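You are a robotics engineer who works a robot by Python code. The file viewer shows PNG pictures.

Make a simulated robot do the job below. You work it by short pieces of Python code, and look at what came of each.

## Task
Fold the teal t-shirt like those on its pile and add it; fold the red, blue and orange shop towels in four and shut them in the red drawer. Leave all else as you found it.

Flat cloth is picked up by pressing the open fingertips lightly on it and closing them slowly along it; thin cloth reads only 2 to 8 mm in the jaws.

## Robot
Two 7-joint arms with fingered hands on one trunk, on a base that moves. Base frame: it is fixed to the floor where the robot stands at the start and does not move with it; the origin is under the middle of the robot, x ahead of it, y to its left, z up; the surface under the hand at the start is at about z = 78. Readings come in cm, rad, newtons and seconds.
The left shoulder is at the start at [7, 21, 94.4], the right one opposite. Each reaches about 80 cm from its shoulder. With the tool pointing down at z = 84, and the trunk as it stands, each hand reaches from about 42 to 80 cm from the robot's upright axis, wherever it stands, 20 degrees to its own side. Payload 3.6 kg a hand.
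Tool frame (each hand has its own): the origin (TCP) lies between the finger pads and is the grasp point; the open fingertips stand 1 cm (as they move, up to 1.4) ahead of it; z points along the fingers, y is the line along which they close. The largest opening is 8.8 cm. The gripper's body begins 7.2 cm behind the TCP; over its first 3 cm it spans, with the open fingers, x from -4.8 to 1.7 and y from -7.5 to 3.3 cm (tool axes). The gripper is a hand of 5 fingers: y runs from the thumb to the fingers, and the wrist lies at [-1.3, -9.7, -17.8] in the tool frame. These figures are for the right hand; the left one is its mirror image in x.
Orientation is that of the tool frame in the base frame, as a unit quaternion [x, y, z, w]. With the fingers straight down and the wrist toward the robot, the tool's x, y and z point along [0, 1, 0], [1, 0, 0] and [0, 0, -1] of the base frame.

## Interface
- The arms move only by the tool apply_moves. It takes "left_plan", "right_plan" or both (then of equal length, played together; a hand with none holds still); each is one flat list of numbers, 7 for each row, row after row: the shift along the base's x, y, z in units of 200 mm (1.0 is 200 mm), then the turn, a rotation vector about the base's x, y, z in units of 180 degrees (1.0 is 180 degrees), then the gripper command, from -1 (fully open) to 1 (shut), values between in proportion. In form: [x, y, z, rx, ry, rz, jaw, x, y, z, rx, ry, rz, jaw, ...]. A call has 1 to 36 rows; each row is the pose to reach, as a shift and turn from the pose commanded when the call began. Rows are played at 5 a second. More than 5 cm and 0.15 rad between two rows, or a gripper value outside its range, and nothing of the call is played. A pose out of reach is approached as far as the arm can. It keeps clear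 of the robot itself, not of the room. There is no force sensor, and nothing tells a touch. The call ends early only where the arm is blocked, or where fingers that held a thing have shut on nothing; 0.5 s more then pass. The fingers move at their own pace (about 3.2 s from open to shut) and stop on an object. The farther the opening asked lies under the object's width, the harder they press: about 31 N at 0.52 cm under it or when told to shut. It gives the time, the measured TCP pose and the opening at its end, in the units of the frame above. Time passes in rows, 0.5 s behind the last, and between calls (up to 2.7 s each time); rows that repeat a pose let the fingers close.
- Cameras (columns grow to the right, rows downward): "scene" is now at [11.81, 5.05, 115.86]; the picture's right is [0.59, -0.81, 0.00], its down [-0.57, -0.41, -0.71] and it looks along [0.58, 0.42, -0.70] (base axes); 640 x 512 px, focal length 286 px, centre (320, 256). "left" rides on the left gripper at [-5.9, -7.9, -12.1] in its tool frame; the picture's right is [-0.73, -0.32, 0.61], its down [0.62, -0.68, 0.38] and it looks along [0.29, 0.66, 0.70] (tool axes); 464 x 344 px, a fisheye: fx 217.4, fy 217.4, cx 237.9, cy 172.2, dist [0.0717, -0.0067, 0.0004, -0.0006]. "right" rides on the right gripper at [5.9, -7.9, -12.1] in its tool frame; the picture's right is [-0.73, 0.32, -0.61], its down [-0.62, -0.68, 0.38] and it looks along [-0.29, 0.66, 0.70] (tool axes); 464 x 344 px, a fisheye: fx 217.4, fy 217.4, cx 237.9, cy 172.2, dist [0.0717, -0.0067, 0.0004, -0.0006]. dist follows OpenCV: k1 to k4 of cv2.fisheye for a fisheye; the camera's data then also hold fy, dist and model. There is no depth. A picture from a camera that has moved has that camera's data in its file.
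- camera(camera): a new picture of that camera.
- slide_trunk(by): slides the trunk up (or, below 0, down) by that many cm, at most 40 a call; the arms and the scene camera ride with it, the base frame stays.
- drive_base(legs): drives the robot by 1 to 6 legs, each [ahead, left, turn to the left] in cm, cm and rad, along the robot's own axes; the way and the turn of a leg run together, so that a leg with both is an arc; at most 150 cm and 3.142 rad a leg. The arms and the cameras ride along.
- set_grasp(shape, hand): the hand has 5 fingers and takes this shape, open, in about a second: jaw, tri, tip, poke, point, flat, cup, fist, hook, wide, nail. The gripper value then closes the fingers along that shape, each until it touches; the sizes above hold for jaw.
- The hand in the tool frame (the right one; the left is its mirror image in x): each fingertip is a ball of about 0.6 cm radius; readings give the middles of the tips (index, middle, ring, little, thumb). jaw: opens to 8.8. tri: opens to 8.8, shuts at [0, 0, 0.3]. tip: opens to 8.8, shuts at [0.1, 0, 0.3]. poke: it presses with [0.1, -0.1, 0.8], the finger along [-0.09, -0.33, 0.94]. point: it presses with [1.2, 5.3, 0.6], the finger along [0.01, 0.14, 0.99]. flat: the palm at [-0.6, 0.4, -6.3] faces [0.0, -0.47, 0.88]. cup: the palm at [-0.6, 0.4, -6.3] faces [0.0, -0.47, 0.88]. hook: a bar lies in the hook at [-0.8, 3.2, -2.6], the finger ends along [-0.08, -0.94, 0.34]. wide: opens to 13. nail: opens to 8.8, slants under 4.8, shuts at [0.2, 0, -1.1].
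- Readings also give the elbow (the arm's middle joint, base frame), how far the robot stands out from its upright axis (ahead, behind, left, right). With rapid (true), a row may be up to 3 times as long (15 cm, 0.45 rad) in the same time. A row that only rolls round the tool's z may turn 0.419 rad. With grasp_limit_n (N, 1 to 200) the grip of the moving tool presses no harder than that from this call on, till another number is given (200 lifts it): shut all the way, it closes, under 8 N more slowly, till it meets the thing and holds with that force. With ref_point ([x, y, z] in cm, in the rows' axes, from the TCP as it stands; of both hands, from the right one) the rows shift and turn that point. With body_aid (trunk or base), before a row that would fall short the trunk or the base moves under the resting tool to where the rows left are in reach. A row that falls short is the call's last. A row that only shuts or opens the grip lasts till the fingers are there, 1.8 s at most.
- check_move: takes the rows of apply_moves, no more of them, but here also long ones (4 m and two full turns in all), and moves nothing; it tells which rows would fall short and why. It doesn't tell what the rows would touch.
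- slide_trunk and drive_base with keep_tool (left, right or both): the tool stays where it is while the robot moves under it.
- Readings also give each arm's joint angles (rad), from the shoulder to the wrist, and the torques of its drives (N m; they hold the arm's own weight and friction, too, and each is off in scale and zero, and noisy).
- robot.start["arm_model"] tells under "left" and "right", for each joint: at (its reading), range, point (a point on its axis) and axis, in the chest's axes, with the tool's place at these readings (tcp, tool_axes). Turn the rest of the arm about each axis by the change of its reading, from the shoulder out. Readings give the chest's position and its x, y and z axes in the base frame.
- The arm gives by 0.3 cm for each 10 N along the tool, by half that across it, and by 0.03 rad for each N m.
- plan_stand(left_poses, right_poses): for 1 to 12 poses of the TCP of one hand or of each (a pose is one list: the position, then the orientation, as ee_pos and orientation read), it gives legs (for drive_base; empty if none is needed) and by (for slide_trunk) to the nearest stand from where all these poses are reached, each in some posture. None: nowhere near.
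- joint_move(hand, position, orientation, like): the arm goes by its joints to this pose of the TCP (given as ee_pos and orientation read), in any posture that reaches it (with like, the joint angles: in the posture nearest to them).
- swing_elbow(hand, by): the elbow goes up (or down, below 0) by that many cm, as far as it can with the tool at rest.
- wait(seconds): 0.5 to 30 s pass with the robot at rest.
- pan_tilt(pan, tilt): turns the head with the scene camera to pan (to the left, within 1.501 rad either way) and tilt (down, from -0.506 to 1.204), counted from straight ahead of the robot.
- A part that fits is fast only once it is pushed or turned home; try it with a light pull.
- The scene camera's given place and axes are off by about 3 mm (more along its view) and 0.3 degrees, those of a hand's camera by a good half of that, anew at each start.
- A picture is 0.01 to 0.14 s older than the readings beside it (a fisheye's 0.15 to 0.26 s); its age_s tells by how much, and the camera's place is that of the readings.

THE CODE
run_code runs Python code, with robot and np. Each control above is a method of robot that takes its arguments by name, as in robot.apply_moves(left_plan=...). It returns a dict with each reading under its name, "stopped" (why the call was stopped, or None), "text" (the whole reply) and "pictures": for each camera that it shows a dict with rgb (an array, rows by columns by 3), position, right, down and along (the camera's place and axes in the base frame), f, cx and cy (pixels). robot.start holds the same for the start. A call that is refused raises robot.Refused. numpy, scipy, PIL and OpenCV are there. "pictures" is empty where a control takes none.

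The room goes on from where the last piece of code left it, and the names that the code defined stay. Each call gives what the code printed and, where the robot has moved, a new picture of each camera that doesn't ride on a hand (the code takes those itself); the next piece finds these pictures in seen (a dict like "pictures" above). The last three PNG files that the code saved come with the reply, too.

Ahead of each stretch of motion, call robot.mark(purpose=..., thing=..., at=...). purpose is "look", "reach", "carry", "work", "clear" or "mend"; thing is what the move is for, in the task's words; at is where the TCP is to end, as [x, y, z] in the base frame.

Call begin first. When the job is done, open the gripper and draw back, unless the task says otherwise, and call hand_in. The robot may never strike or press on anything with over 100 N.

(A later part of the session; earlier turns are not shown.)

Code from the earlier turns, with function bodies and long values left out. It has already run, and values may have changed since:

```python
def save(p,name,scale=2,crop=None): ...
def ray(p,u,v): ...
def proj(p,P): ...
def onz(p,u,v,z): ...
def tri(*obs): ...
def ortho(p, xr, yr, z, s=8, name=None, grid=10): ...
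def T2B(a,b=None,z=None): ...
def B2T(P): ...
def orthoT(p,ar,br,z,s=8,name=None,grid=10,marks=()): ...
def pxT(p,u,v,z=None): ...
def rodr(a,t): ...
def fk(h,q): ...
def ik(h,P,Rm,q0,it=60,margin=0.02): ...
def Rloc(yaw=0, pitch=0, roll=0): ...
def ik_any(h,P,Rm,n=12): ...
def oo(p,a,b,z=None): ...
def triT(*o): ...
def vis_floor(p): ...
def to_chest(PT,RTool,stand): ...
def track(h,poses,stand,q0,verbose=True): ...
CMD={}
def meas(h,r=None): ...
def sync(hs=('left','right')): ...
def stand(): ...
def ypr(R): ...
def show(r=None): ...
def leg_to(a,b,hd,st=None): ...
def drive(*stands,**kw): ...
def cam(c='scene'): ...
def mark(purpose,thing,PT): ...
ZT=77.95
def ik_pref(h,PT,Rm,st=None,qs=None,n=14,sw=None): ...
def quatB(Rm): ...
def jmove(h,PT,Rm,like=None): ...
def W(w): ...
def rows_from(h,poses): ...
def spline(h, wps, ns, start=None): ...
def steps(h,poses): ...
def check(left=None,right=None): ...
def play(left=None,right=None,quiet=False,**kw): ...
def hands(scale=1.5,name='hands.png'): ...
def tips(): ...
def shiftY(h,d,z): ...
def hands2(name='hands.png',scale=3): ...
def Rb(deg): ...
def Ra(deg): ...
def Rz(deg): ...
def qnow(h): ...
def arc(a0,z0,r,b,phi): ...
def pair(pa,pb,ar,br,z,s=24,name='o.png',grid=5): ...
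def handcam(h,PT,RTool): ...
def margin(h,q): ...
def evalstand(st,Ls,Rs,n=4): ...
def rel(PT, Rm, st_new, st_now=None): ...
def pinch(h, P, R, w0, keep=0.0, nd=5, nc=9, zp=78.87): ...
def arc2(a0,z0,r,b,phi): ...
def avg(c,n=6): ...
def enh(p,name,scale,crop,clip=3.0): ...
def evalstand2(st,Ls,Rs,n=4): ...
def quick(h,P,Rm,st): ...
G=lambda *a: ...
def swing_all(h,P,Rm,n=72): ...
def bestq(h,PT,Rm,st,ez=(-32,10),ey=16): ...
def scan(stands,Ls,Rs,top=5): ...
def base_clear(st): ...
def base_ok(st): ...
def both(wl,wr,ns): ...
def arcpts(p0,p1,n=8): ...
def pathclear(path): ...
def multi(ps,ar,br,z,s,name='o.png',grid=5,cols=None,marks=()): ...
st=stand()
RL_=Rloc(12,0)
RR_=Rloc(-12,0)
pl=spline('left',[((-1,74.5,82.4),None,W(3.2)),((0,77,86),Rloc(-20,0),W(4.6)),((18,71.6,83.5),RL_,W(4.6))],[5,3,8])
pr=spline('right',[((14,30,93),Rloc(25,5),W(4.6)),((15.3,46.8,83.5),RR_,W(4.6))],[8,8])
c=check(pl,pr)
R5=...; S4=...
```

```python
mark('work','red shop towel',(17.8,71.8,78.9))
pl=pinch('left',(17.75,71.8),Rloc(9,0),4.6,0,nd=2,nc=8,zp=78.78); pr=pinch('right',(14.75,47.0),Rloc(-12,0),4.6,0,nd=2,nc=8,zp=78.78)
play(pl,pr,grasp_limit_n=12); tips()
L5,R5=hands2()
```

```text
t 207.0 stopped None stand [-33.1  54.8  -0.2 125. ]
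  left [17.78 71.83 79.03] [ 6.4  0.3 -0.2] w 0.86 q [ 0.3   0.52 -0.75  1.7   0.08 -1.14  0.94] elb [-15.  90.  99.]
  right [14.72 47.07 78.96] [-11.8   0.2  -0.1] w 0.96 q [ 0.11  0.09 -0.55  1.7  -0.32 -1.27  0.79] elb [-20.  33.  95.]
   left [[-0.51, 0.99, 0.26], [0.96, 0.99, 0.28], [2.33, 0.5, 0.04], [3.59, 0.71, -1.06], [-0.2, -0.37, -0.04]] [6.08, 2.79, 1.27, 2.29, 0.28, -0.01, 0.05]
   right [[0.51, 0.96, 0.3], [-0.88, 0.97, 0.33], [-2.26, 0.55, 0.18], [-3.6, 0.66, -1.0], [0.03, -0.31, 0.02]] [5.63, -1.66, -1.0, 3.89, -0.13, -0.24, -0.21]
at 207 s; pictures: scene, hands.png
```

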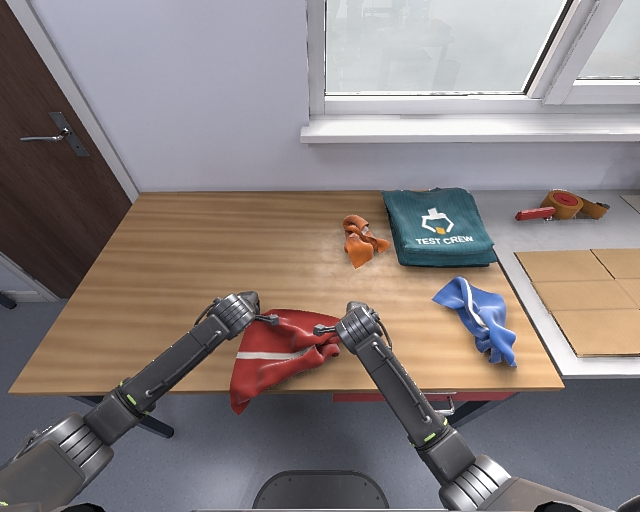

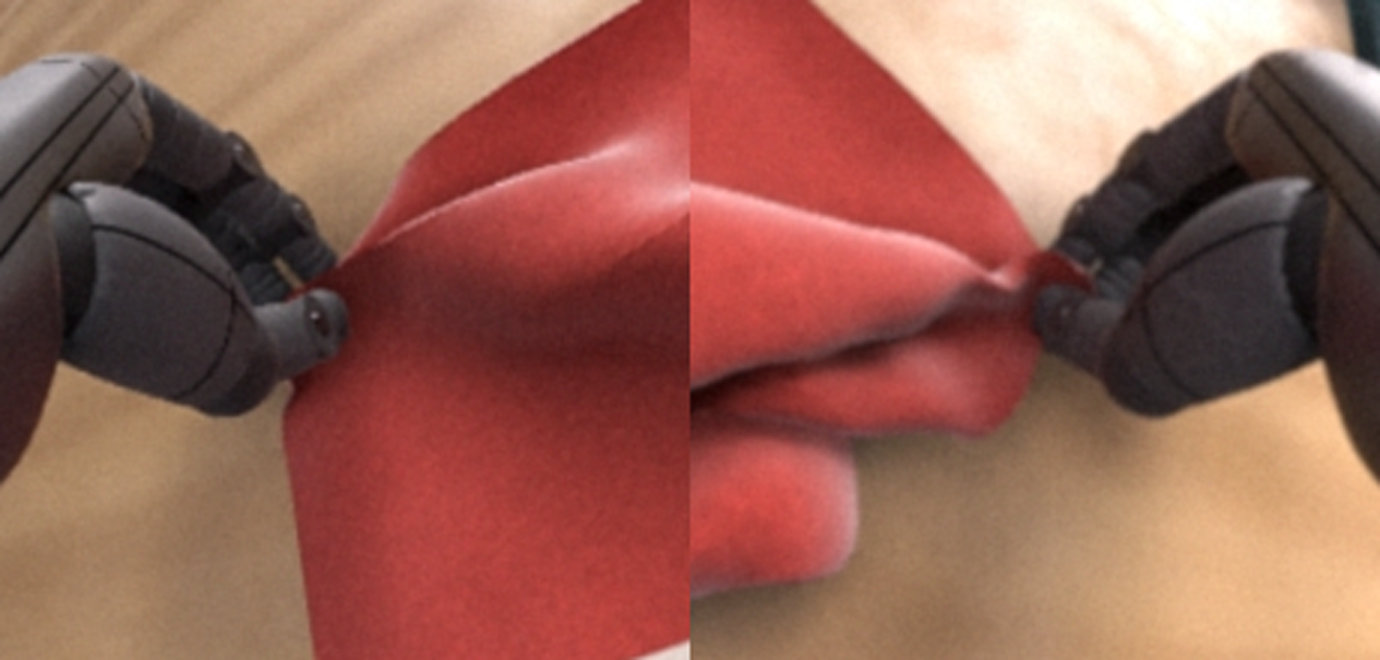

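```python
mark('work','red shop towel',(12,72,110))
pl=spline('left',[((17,71.9,86),Rloc(0,6),None),((14,72,100),Rloc(-5,25),None),((12,72,110),Rloc(-8,38),None)],[4,5,4])
pr=spline('right',[((15,46.5,86),Rloc(-5,6),None),((14,46.0,100),Rloc(3,25),None),((12,46.0,110),Rloc(8,38),None)],[4,5,4])
c=check(pl,pr)
if 'every row is in reach' in c['text']:
    play(pl,pr); tips()
    L5,R5=hands()
    S4=cam(); save(S4,'a.png',4,(180,180,440,420))
```

```text
left hand would fall short: row 11, 12, 13 (row 11: joint 4 at its end (1 is at the shoulder); short by 0.9 cm and 0.017 rad; the last pose is in reach with the trunk moved by 10.0 cm; with body_aid the robot looks for a place from which the rows are in reach)
right hand would fall short: row 12, 13 (row 12: joint 4, 6 at its end (1 is at the shoulder); short by 0.5 cm and 0.017 rad; the last pose is in reach with the trunk moved by 5.0 cm; with body_aid the robot looks for a place from which the rows are in reach)
left fingertips at the last pose, as now bent (base frame): [[49.6, 90.3, 110.3], [49.5, 91.8, 110.4], [48.9, 93.0, 110.3], [48.4, 94.3, 111.3], [48.3, 90.5, 109.7]]
right fingertips at the last pose, as now bent (base frame): [[54.9, 66.3, 110.3], [55.5, 65.0, 110.4], [55.6, 63.5, 110.3], [55.5, 62.1, 111.3], [54.0, 65.5, 109.8]]
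at 207 s; pictures: scene
```

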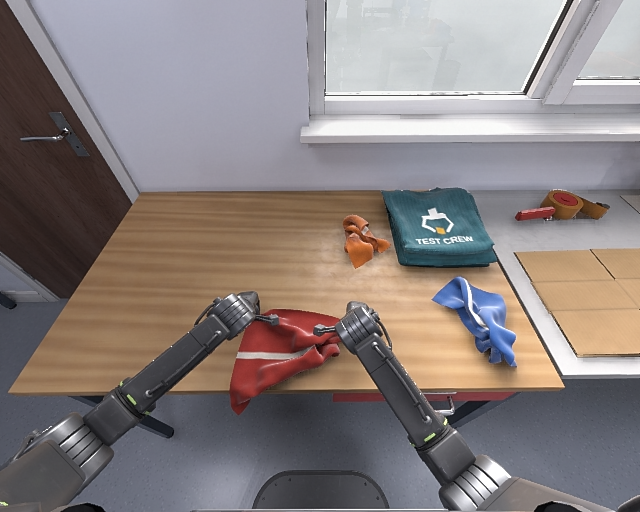

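```python
mark('work','red shop towel',(19,76,110))
pl=spline('left',[((18,72.3,86),Rloc(0,6),None),((19,75,100),Rloc(-8,25),None),((19,76,110),Rloc(-12,38),None)],[4,5,4])
pr=spline('right',[((16,47,86),Rloc(-5,6),None),((19,49.1,100),Rloc(6,25),None),((19,50,110),Rloc(12,38),None)],[4,5,4])
c=check(pl,pr)
if 'every row is in reach' in c['text']:
    play(pl,pr); tips()
    L5,R5=hands()
    S4=cam(); save(S4,'a.png',4,(160,160,420,400))
```

```text
every row is in reach
left fingertips at the last pose, as now bent (base frame): [[55.5, 95.6, 110.3], [55.5, 97.1, 110.4], [55.0, 98.4, 110.3], [54.6, 99.7, 111.3], [54.2, 96.0, 109.7]]
right fingertips at the last pose, as now bent (base frame): [[60.8, 71.7, 110.3], [61.4, 70.5, 110.4], [61.6, 69.1, 110.3], [61.6, 67.6, 111.3], [59.9, 70.9, 109.8]]
t 211.1 stopped None stand [-33.1  54.8  -0.2 125.1]
  left [ 19.06  75.96 109.95] [-15.3  37.9   2.1] w 0.64 q [ 0.32  1.05 -0.42  2.37  0.26 -0.89  0.88] elb [-18. 102. 110.]
  right [ 18.98  50.15 109.98] [12.2 38.  -0.3] w 0.61 q [ 0.37  0.22 -0.57  2.3  -0.15 -1.3   0.48] elb [-13.  29.  98.]
   left [[-0.51, 0.99, 0.26], [0.91, 0.8, 0.35], [2.3, 0.45, -0.05], [3.57, 0.51, -0.94], [-0.16, -0.31, 0.05]] [7.53, 6.67, 4.38, 2.23, -0.42, 0.41, 0.04]
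   right [[0.38, 0.98, 0.36], [-0.88, 0.97, 0.33], [-2.25, 0.32, 0.13], [-3.6, 0.57, -0.98], [0.15, -0.19, -0.03]] [8.48, -1.41, 0.83, 4.16, -0.43, 0.49, -0.12]
at 213 s; pictures: scene, hands.png, a.png
```

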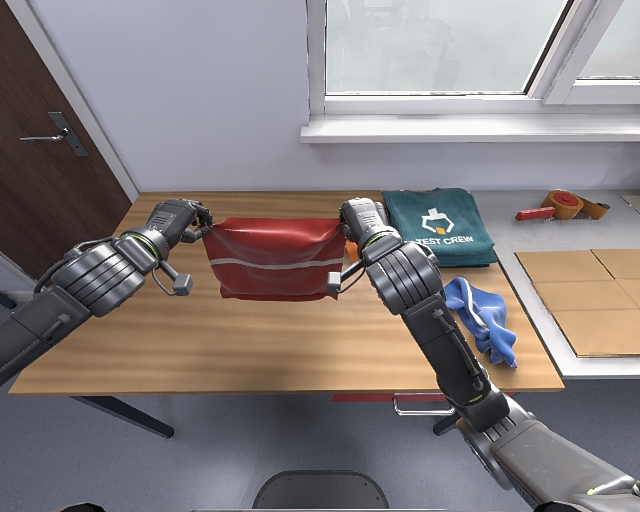

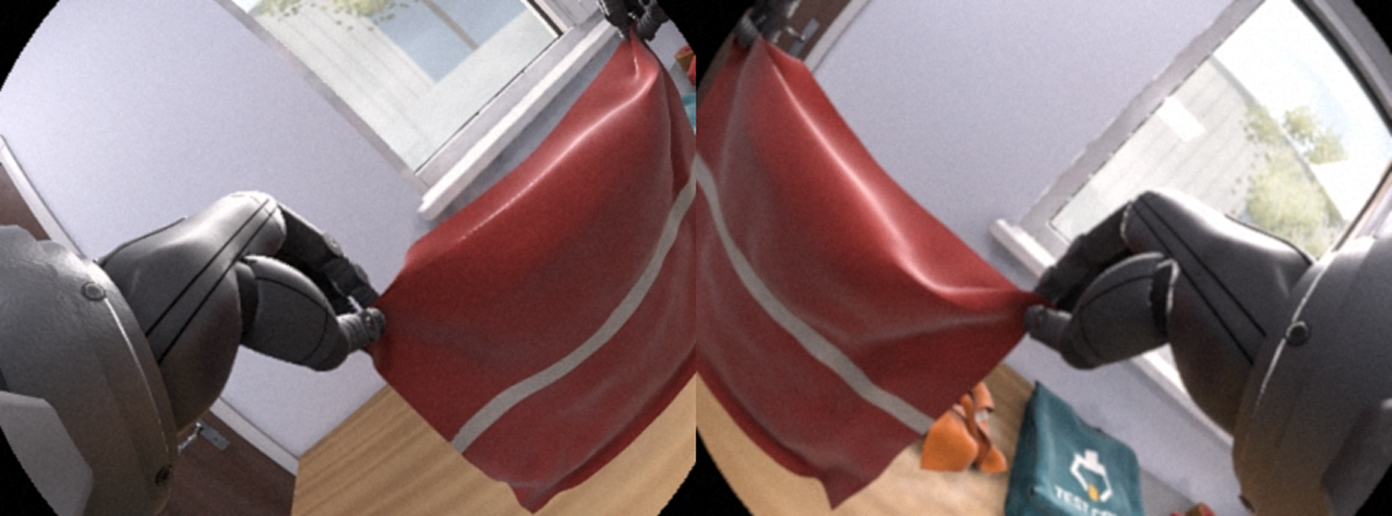

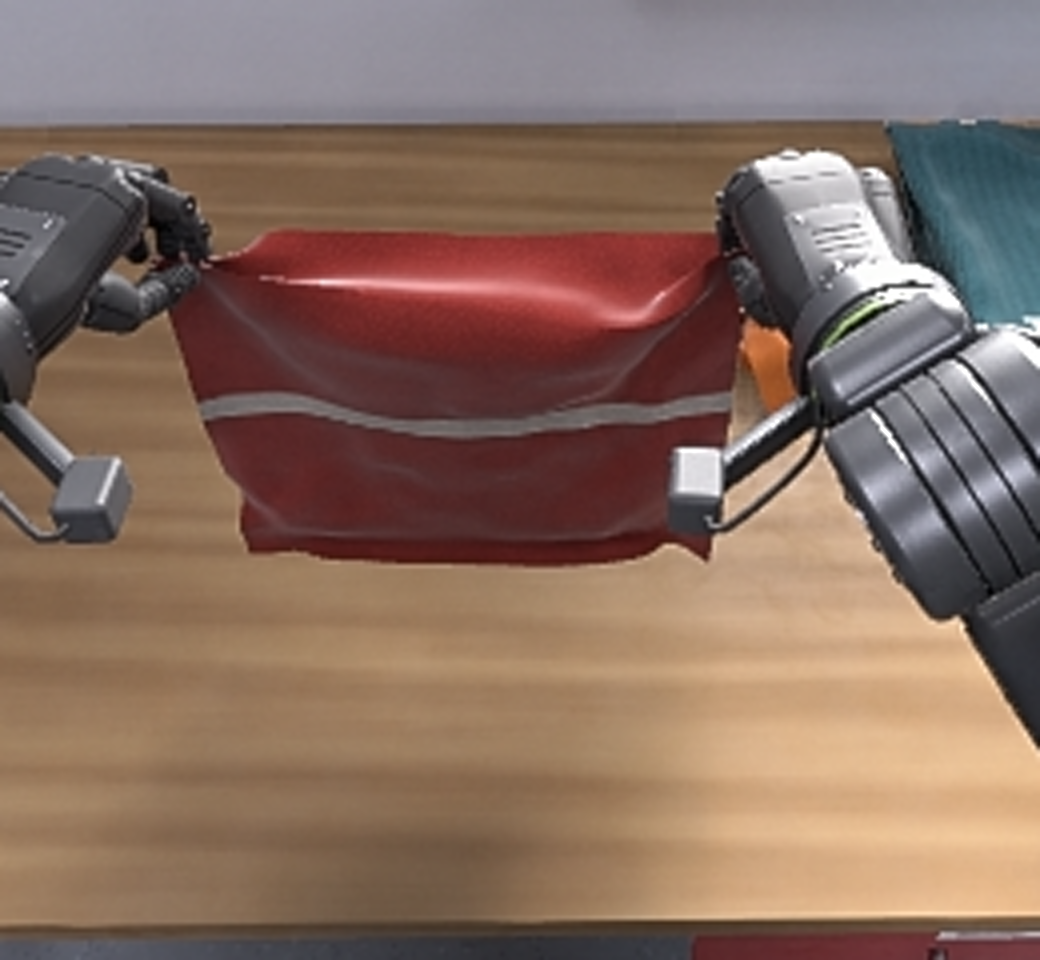

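```python
r=robot.camera(camera='scene'); print({k:r[k] for k in r if k in('clock','left_ee_pos','right_ee_pos','left_grip_width','right_grip_width')})
S4=r['pictures']['scene']; L5,R5=hands()
show(); print({h:(CMD[h][0].round(2),ypr(CMD[h][1]),CMD[h][2]) for h in CMD})
print('low left',triT((S4,222.3,298),(L5,355.5,342)))
print('low right',triT((S4,337.3,300.3),(R5,92,340)))
print('stripe L',triT((S4,210.7,262.7),(L5,304,296)),'stripe R',triT((S4,342.5,260.5),(R5,154.5,283)))
save(S4,'a.png',3,(160,160,420,400))
```

```text
{}
t 211.1 stopped None stand [-33.1  54.8  -0.2 125.1]
  left [ 19.06  75.96 109.95] [-15.3  37.9   2.1] w 0.64 q [ 0.32  1.05 -0.42  2.37  0.26 -0.89  0.88] elb [-18. 102. 110.]
  right [ 18.98  50.15 109.98] [12.2 38.  -0.3] w 0.61 q [ 0.37  0.22 -0.57  2.3  -0.15 -1.3   0.48] elb [-13.  29.  98.]
{'left': (array([ 19.,  76., 110.]), array([-12.,  38.,  -0.]), 1.0), 'right': (array([ 19.,  50., 110.]), array([12., 38.,  0.]), 1.0)}
low left (array([20.6, 79.3, 85. ]), [3.5, 6.2])
low right (array([19.1, 50.6, 84.5]), [0.0, 0.0])
stripe L (array([ 17.6,  77.2, 101.7]), [1.5, 3.7]) stripe R (array([ 18.5,  50.4, 100.8]), [0.6, 1.4])
at 213 s; pictures: hands.png, a.png
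```

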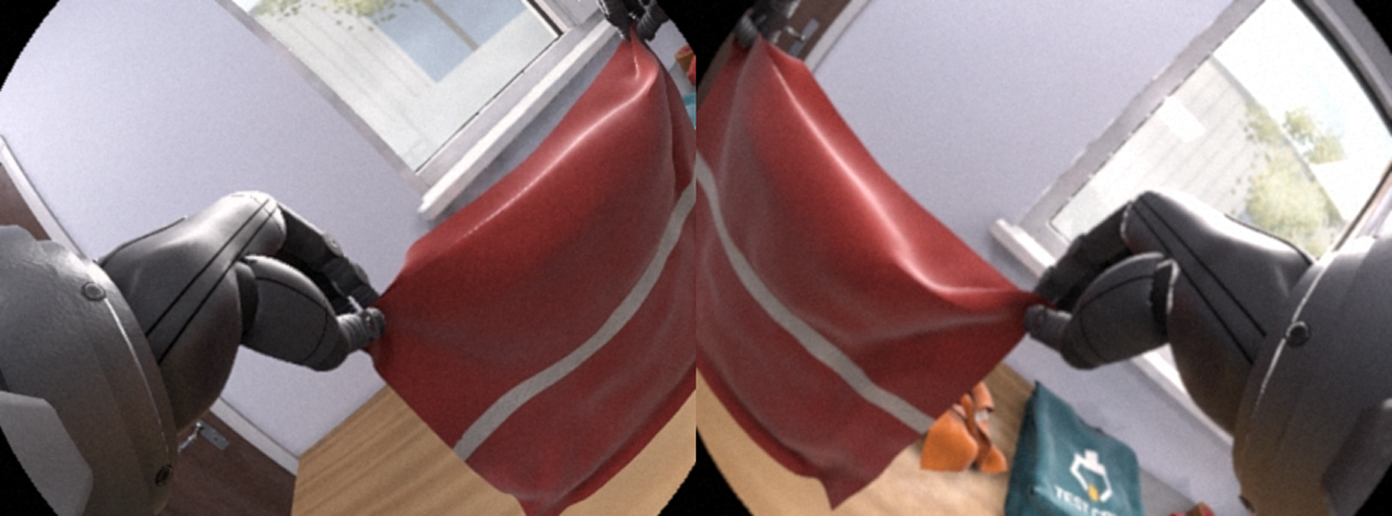

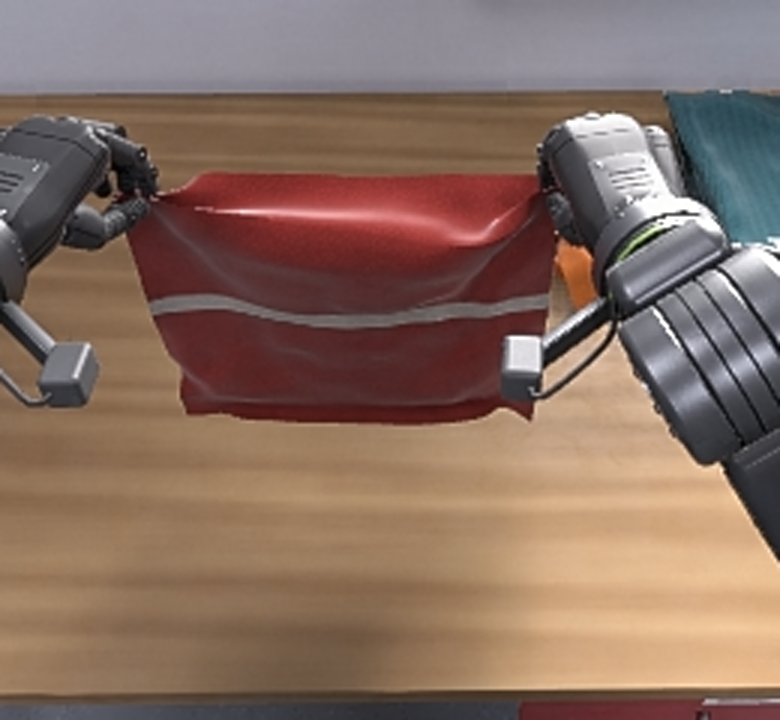

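```python
def towel_pair(prof,bc,half,ns,yaw=10,jaw=None):
    return both([((a,bc+half,z),Rloc(-yaw,p),jaw) for a,z,p in prof],[((a,bc-half,z),Rloc(yaw,p),jaw) for a,z,p in prof],ns)
mark('work','red shop towel',(15,78,91))
prof=[(36,106,36),(34,103.4,34),(28,101.2,30),(21,96.5,22),(15,91,14)]
pl,pr=towel_pair(prof,65,12.95,[7,3,3,4,4])
c=check(pl,pr)
if 'every row is in reach' in c['text']:
    play(pl,pr); tips()
    L5,R5=hands()
    S4=cam(); orthoT(S4,(0,45),(38,92),78.2,18,'o.png',grid=5)
```

```text
every row is in reach
left fingertips at the last pose, as now bent (base frame): [[51.3, 96.7, 90.9], [51.2, 98.1, 90.9], [50.6, 99.5, 91.1], [50.5, 100.8, 92.1], [49.9, 97.0, 90.9]]
right fingertips at the last pose, as now bent (base frame): [[56.5, 72.8, 91.0], [57.1, 71.6, 91.0], [57.1, 70.1, 91.0], [57.4, 68.8, 92.1], [55.6, 72.1, 91.0]]
t 217.7 stopped None stand [-33.1  54.8  -0.2 125.1]
  left [15.03 77.94 90.98] [-12.6  14.2   0.6] w 0.6 q [ 0.18  1.02 -0.62  2.14  0.28 -0.86  0.82] elb [-20. 101. 108.]
  right [14.97 52.18 91.01] [10.1 14.2 -0.1] w 0.58 q [ 0.26  0.3  -0.78  2.04 -0.15 -1.3   0.71] elb [-16.  27.  97.]
   left [[-0.47, 0.85, 0.29], [0.97, 0.75, 0.31], [2.3, 0.45, -0.05], [3.57, 0.51, -0.94], [-0.16, -0.31, 0.05]] [7.06, 7.86, 4.16, 2.94, -0.18, 0.34, 0.02]
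   right [[0.38, 0.98, 0.36], [-0.98, 0.92, 0.32], [-2.25, 0.32, 0.13], [-3.6, 0.57, -0.98], [0.21, -0.27, -0.06]] [7.03, -0.39, 1.18, 4.93, -0.38, 0.22, -0.17]
at 218 s; pictures: scene, hands.png, o.png
```

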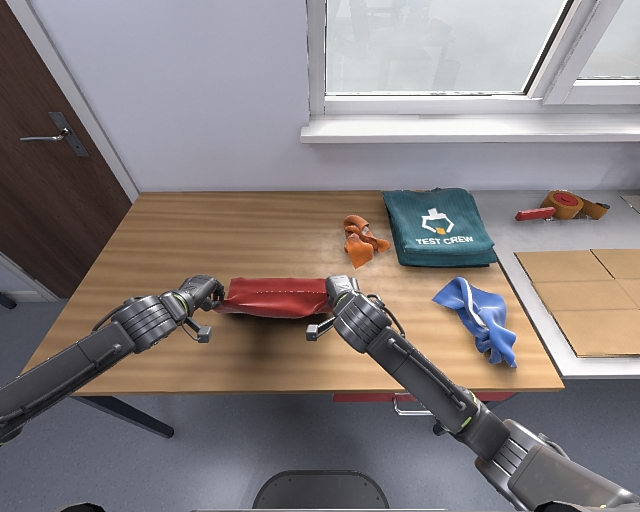

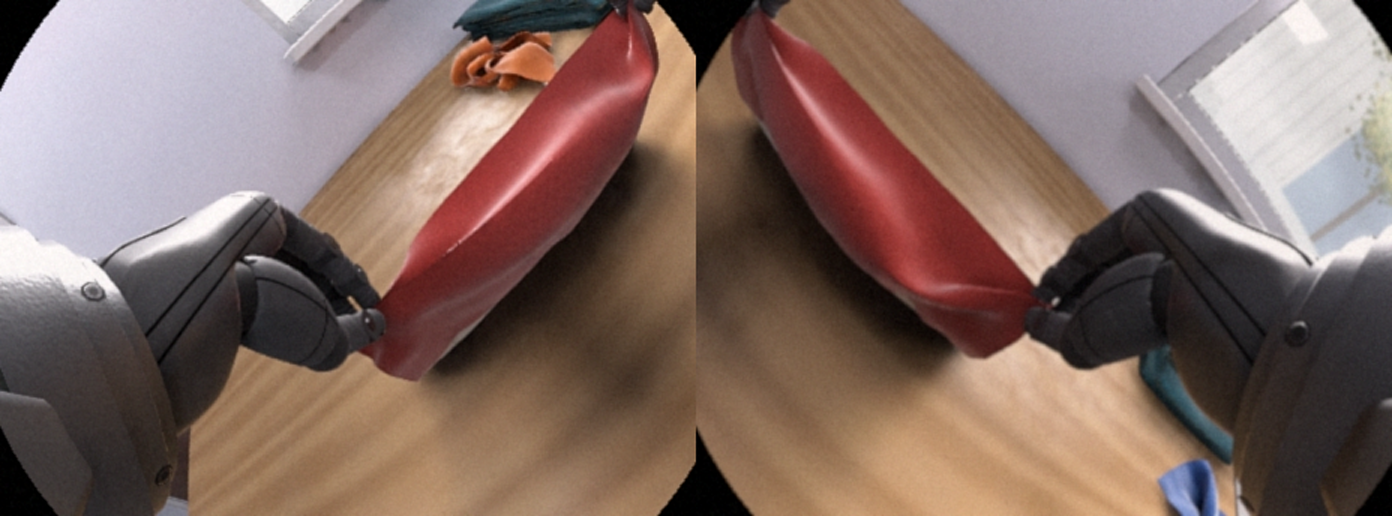

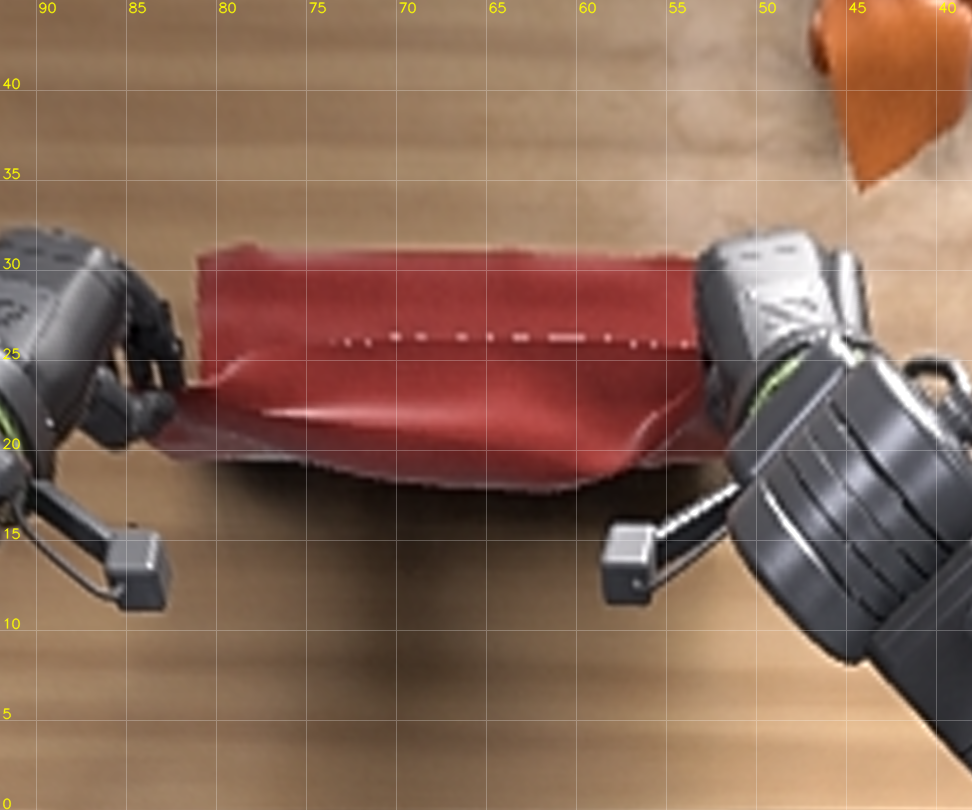

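```python
show()
p=avg('scene',4)
save(p,'s.png',2)
orthoT(p,(-2,46),(40,95),ZT,14,'o.png',5)
hands()
```

```text
t 217.7 stopped None stand [-33.1  54.8  -0.2 125.1]
  left [15.03 77.94 90.98] [-12.6  14.2   0.6] w 0.6 q [ 0.18  1.02 -0.62  2.14  0.28 -0.86  0.82] elb [-20. 101. 108.]
  right [14.97 52.18 91.01] [10.1 14.2 -0.1] w 0.58 q [ 0.26  0.3  -0.78  2.04 -0.15 -1.3   0.71] elb [-16.  27.  97.]
at 218 s; pictures: s.png, o.png, hands.png
```

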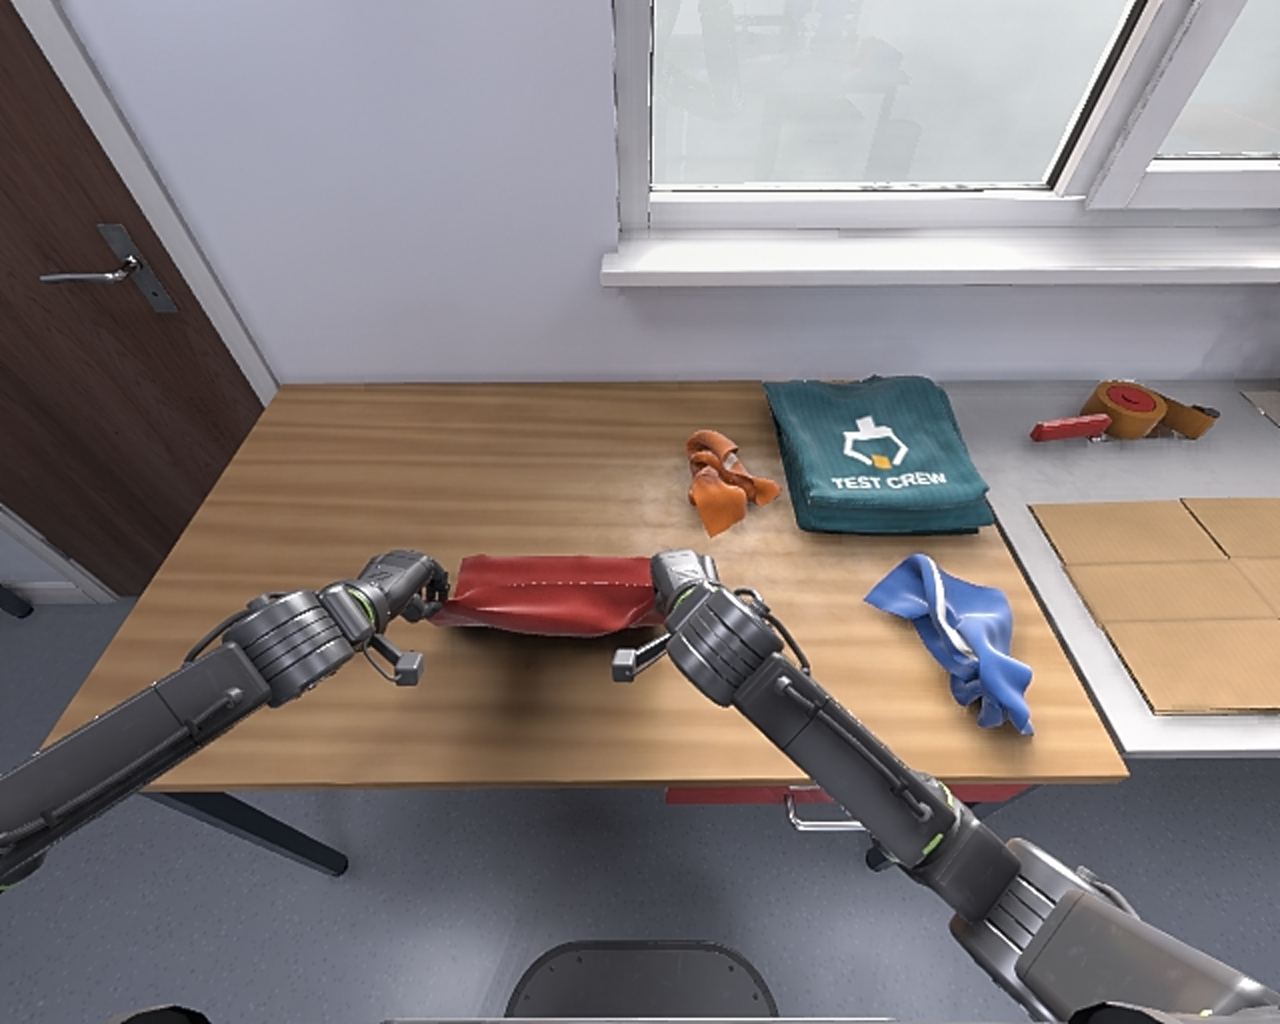

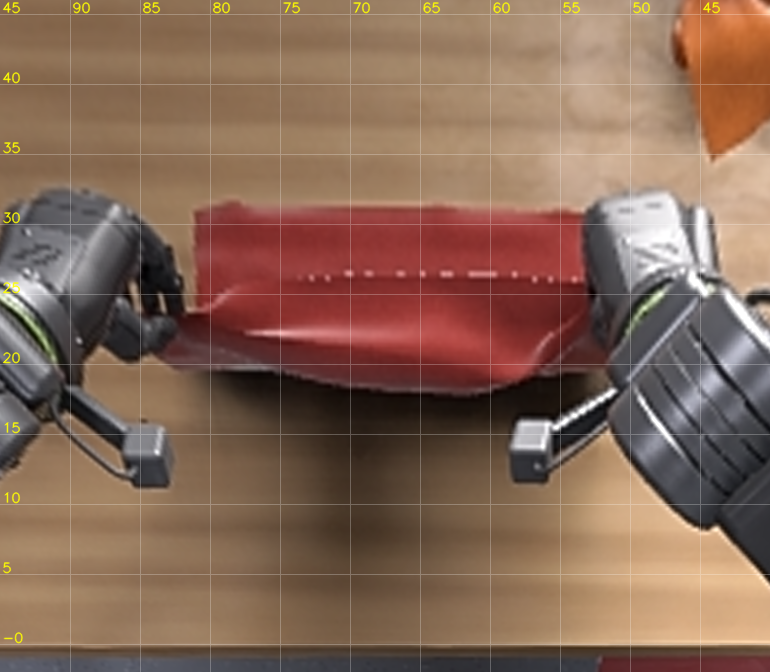

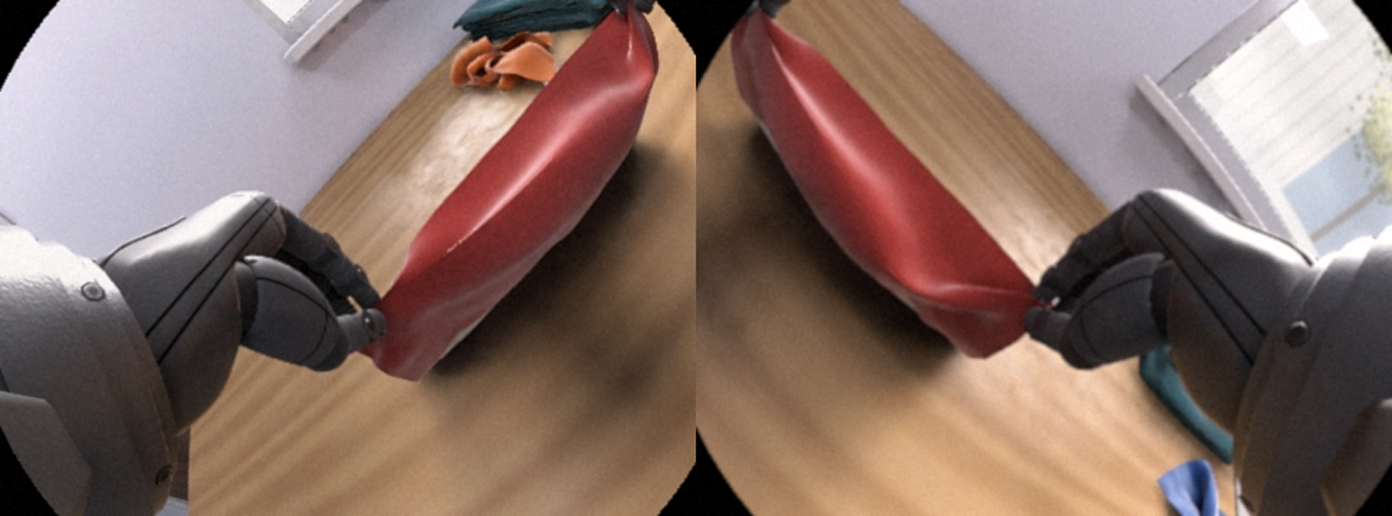

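```python
prof=[(14.8,88.6,14),(20.5,87.2,14),(27.2,83.2,12),(26.4,80.2,4)]
bcs=[65.6,66.2,66.3,66.3]
pl,pr=both([((a,bc+12.95,z),Rloc(-10,p),None) for (a,z,p),bc in zip(prof,bcs)],[((a,bc-12.95,z),Rloc(10,p),None) for (a,z,p),bc in zip(prof,bcs)],[3,4,4,4])
c=check(pl,pr)
if 'every row is in reach' in c['text']:
    mark('work','red towel',(26.4,53.35,80.2))
    play(pl,pr)
    p=avg('scene',4)
    orthoT(p,(5,42),(42,92),ZT+0.5,18,'o.png',5)
    L,R=hands2()
```

```text
every row is in reach
left fingertips at the last pose, as now bent (base frame): [[62.0, 100.5, 79.9], [61.9, 101.9, 79.9], [61.4, 103.3, 80.2], [61.6, 104.6, 81.2], [60.7, 100.8, 80.1]]
right fingertips at the last pose, as now bent (base frame): [[67.3, 76.5, 80.0], [67.9, 75.2, 80.0], [67.9, 73.9, 80.2], [68.4, 72.7, 81.3], [66.3, 75.9, 80.2]]
t 221.1 stopped None stand [-33.1  54.8  -0.2 125. ]
  left [26.4  79.19 80.12] [-12.8   4.    0.1] w 0.58 q [ 0.57  0.68 -0.87  1.35  0.61 -0.69  0.4 ] elb [-10.  94. 105.]
  right [26.4  53.48 80.22] [10.2  4.1 -0.2] w 0.58 q [ 0.55  0.09 -0.78  1.22  0.04 -0.95  0.61] elb [ -8.  33. 100.]
at 221 s; pictures: scene, o.png, hands.png
```

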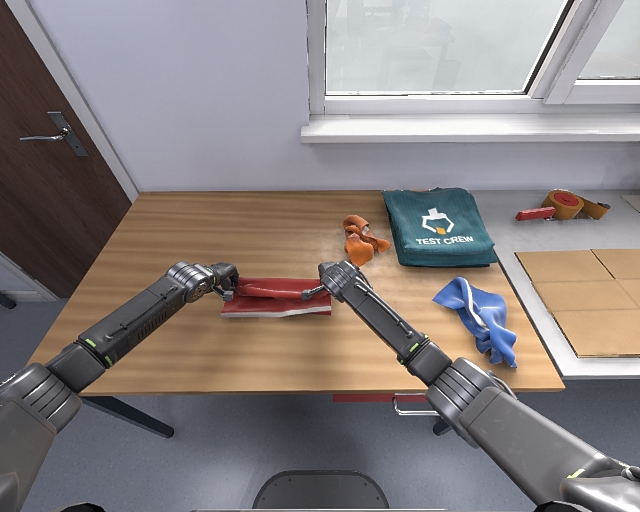

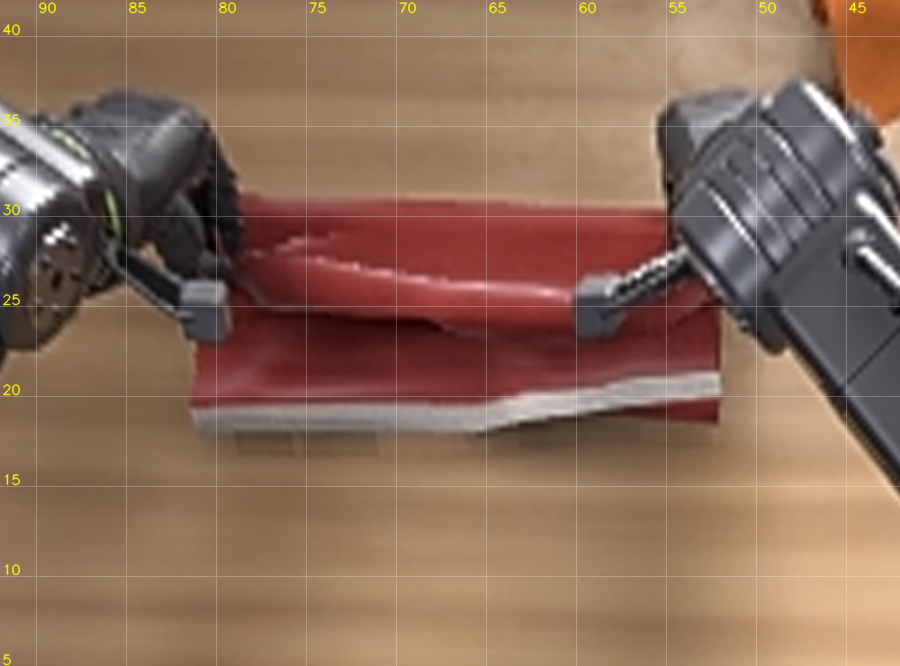

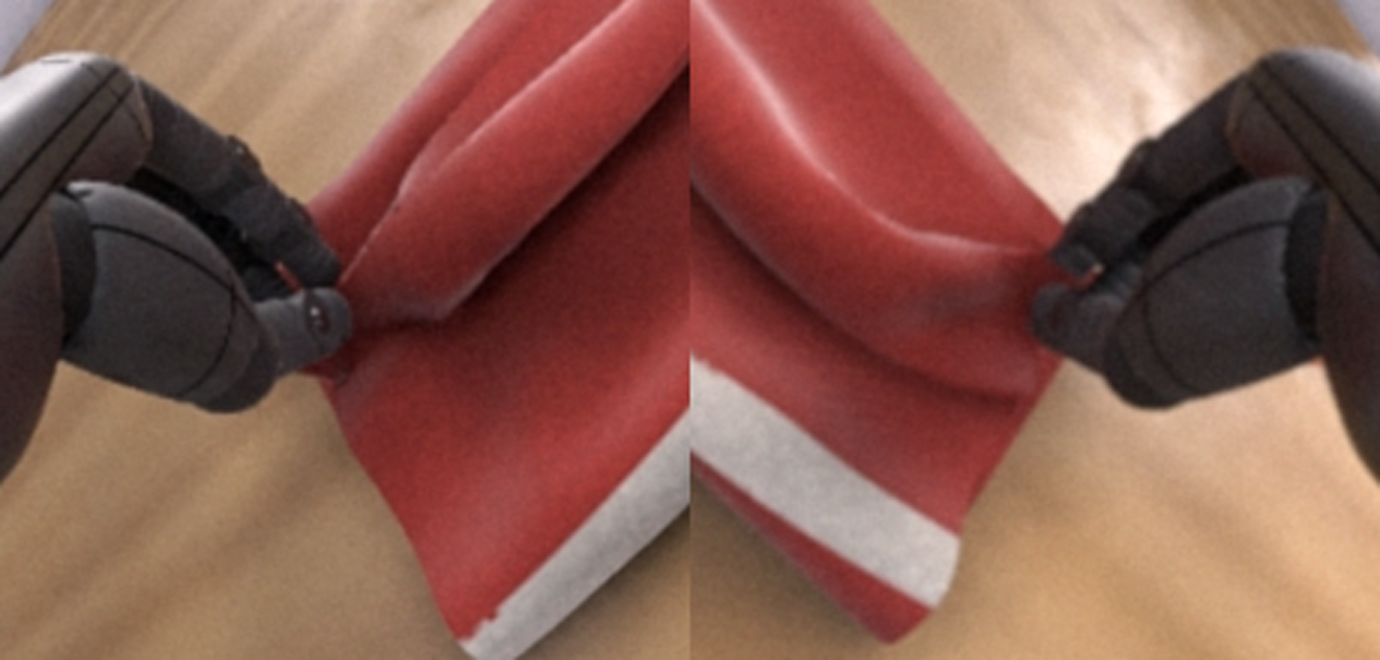

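```python
p=avg('scene',6); L=avg('left',4); R=avg('right',4)
enh(p,'s.png',7,(205,255,355,330))
save(L,'l.png',3); save(R,'r.png',3)
```

```text
at 221 s; pictures: s.png, l.png, r.png
```

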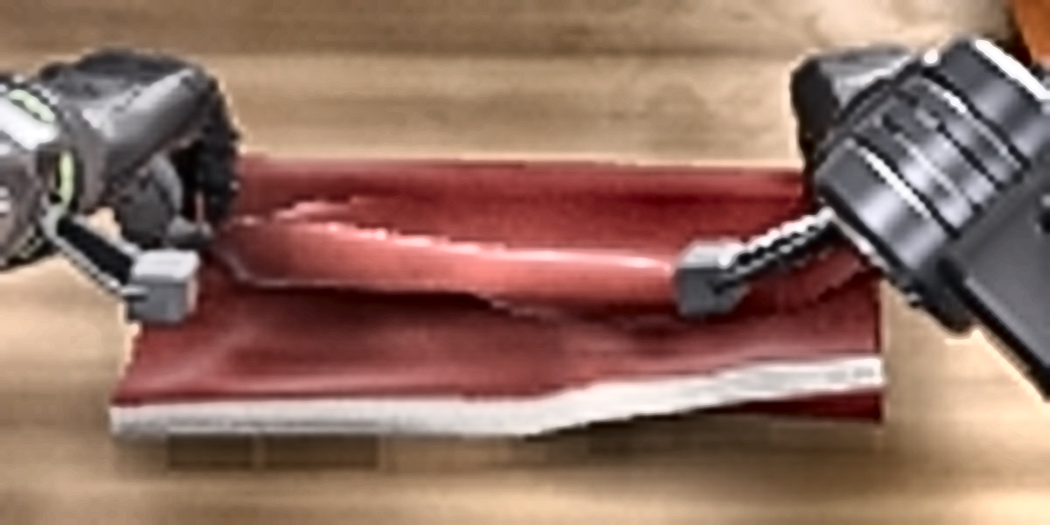

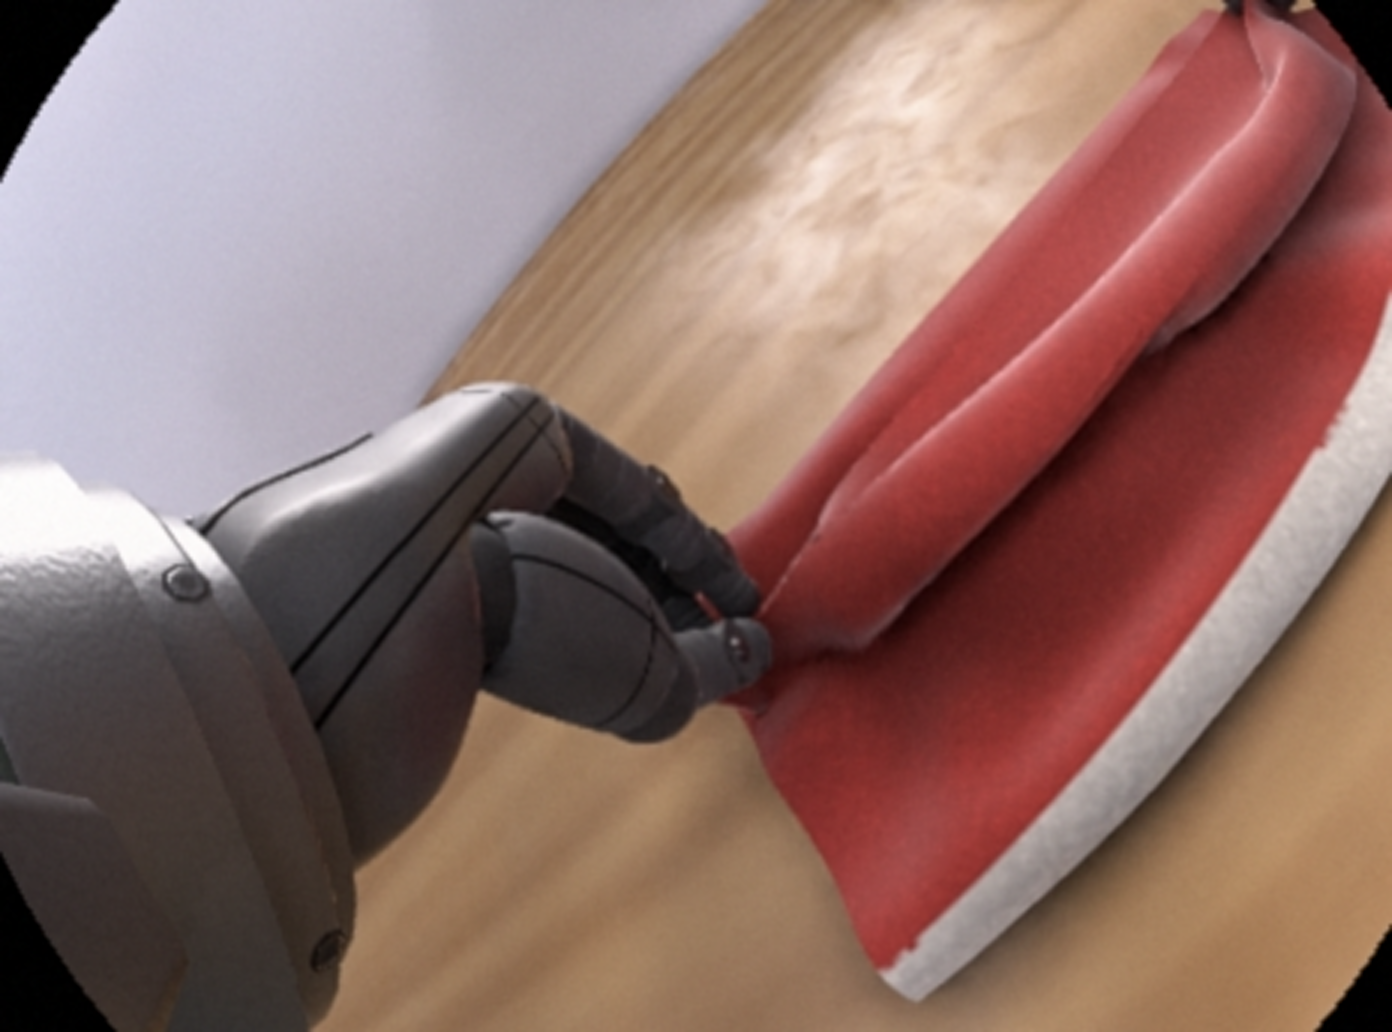

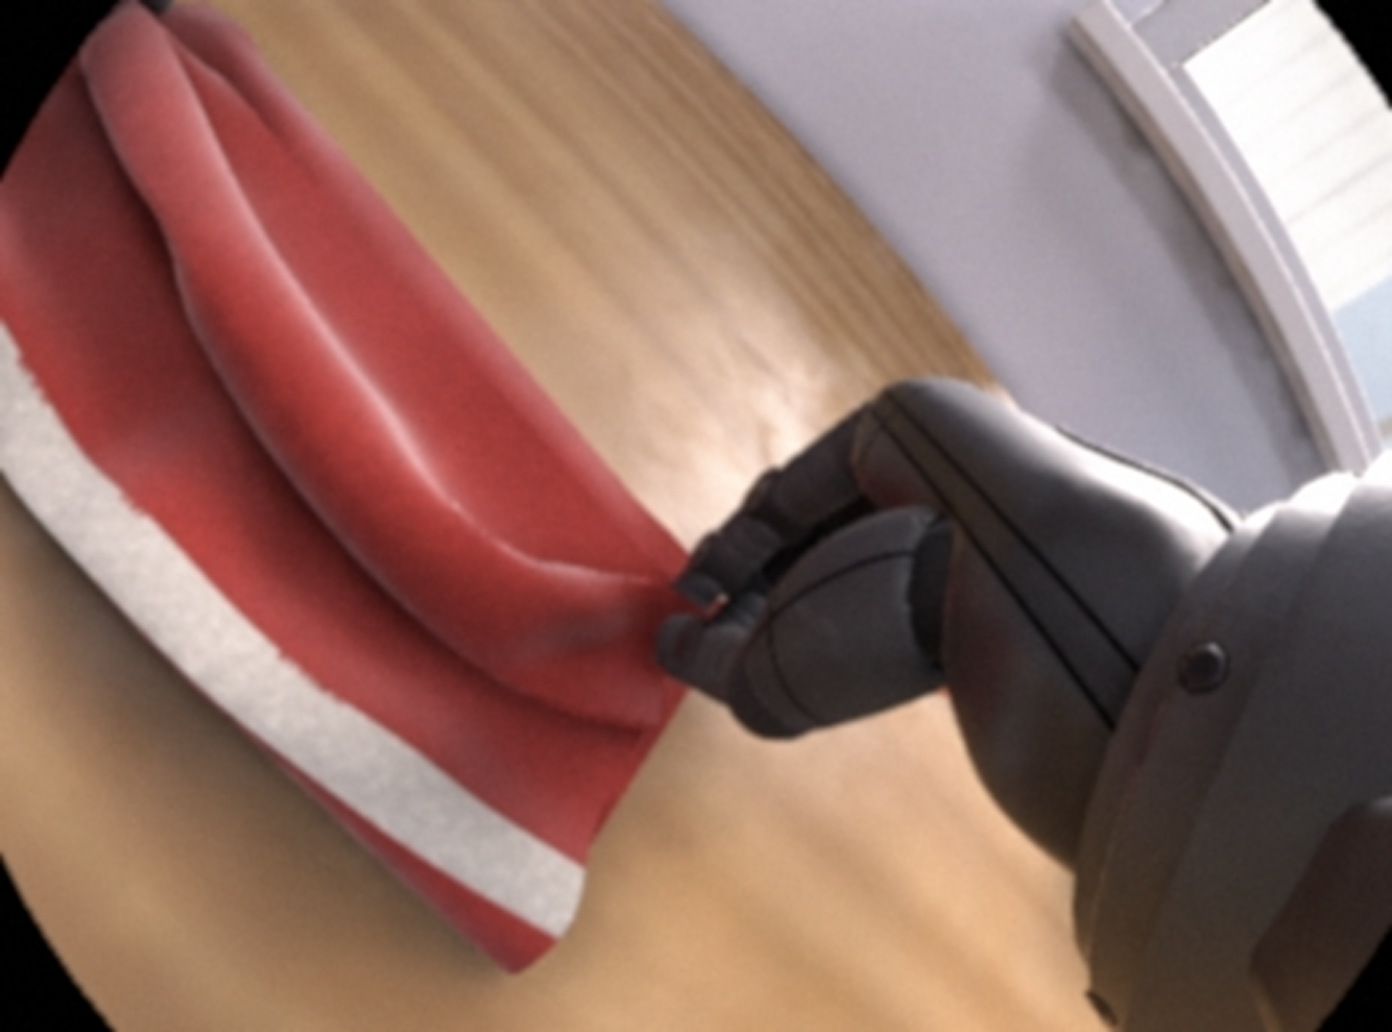

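```python
S=lambda x,y:(p,205+x/7,255+y/7)
for nm,s,r in (('stripe far R',(882,357),(585,870)),('stripe near R',(884,388),(555,938)),('fold R',(882,420),(515,972))):
    print(nm,triT(S(*s),(R,r[0]/3,r[1]/3)))
for nm,s,l in (('stripe far L',(110,407),(880,968)),('stripe near L',(112,432),(918,1000)),('roll kink',(245,280),(865,645)),('roll mid',(480,296),(1150,345))):
    print(nm,triT(S(*s),(L,l[0]/3,l[1]/3)))
print(triT((L,1150/3,345/3),(R,175/3,255/3)))
multi([p,L,R],(12,38),(46,86),ZT+0.6,14,'m.png',cols=2)
multi([p,L,R],(12,38),(46,86),ZT+3,14,'m2.png',cols=2)
```

```text
stripe far R (array([21.1, 51.9, 78.4]), [0.3, 1.1])
stripe near R (array([19.4, 51.9, 79. ]), [0.3, 1.4])
fold R (array([18.5, 52. , 78.3]), [0.2, 0.7])
stripe far L (array([18.8, 81.1, 79.1]), [0.1, 0.4])
stripe near L (array([17.9, 80.9, 78.9]), [0.2, 0.9])
roll kink (array([24.8, 77.2, 78.4]), [0.3, 1.3])
roll mid (array([23.7, 67.7, 78.9]), [0.2, 0.7])
(array([23.3, 68.1, 79.5]), [0.7, 0.7])
at 221 s; pictures: m.png, m2.png
```

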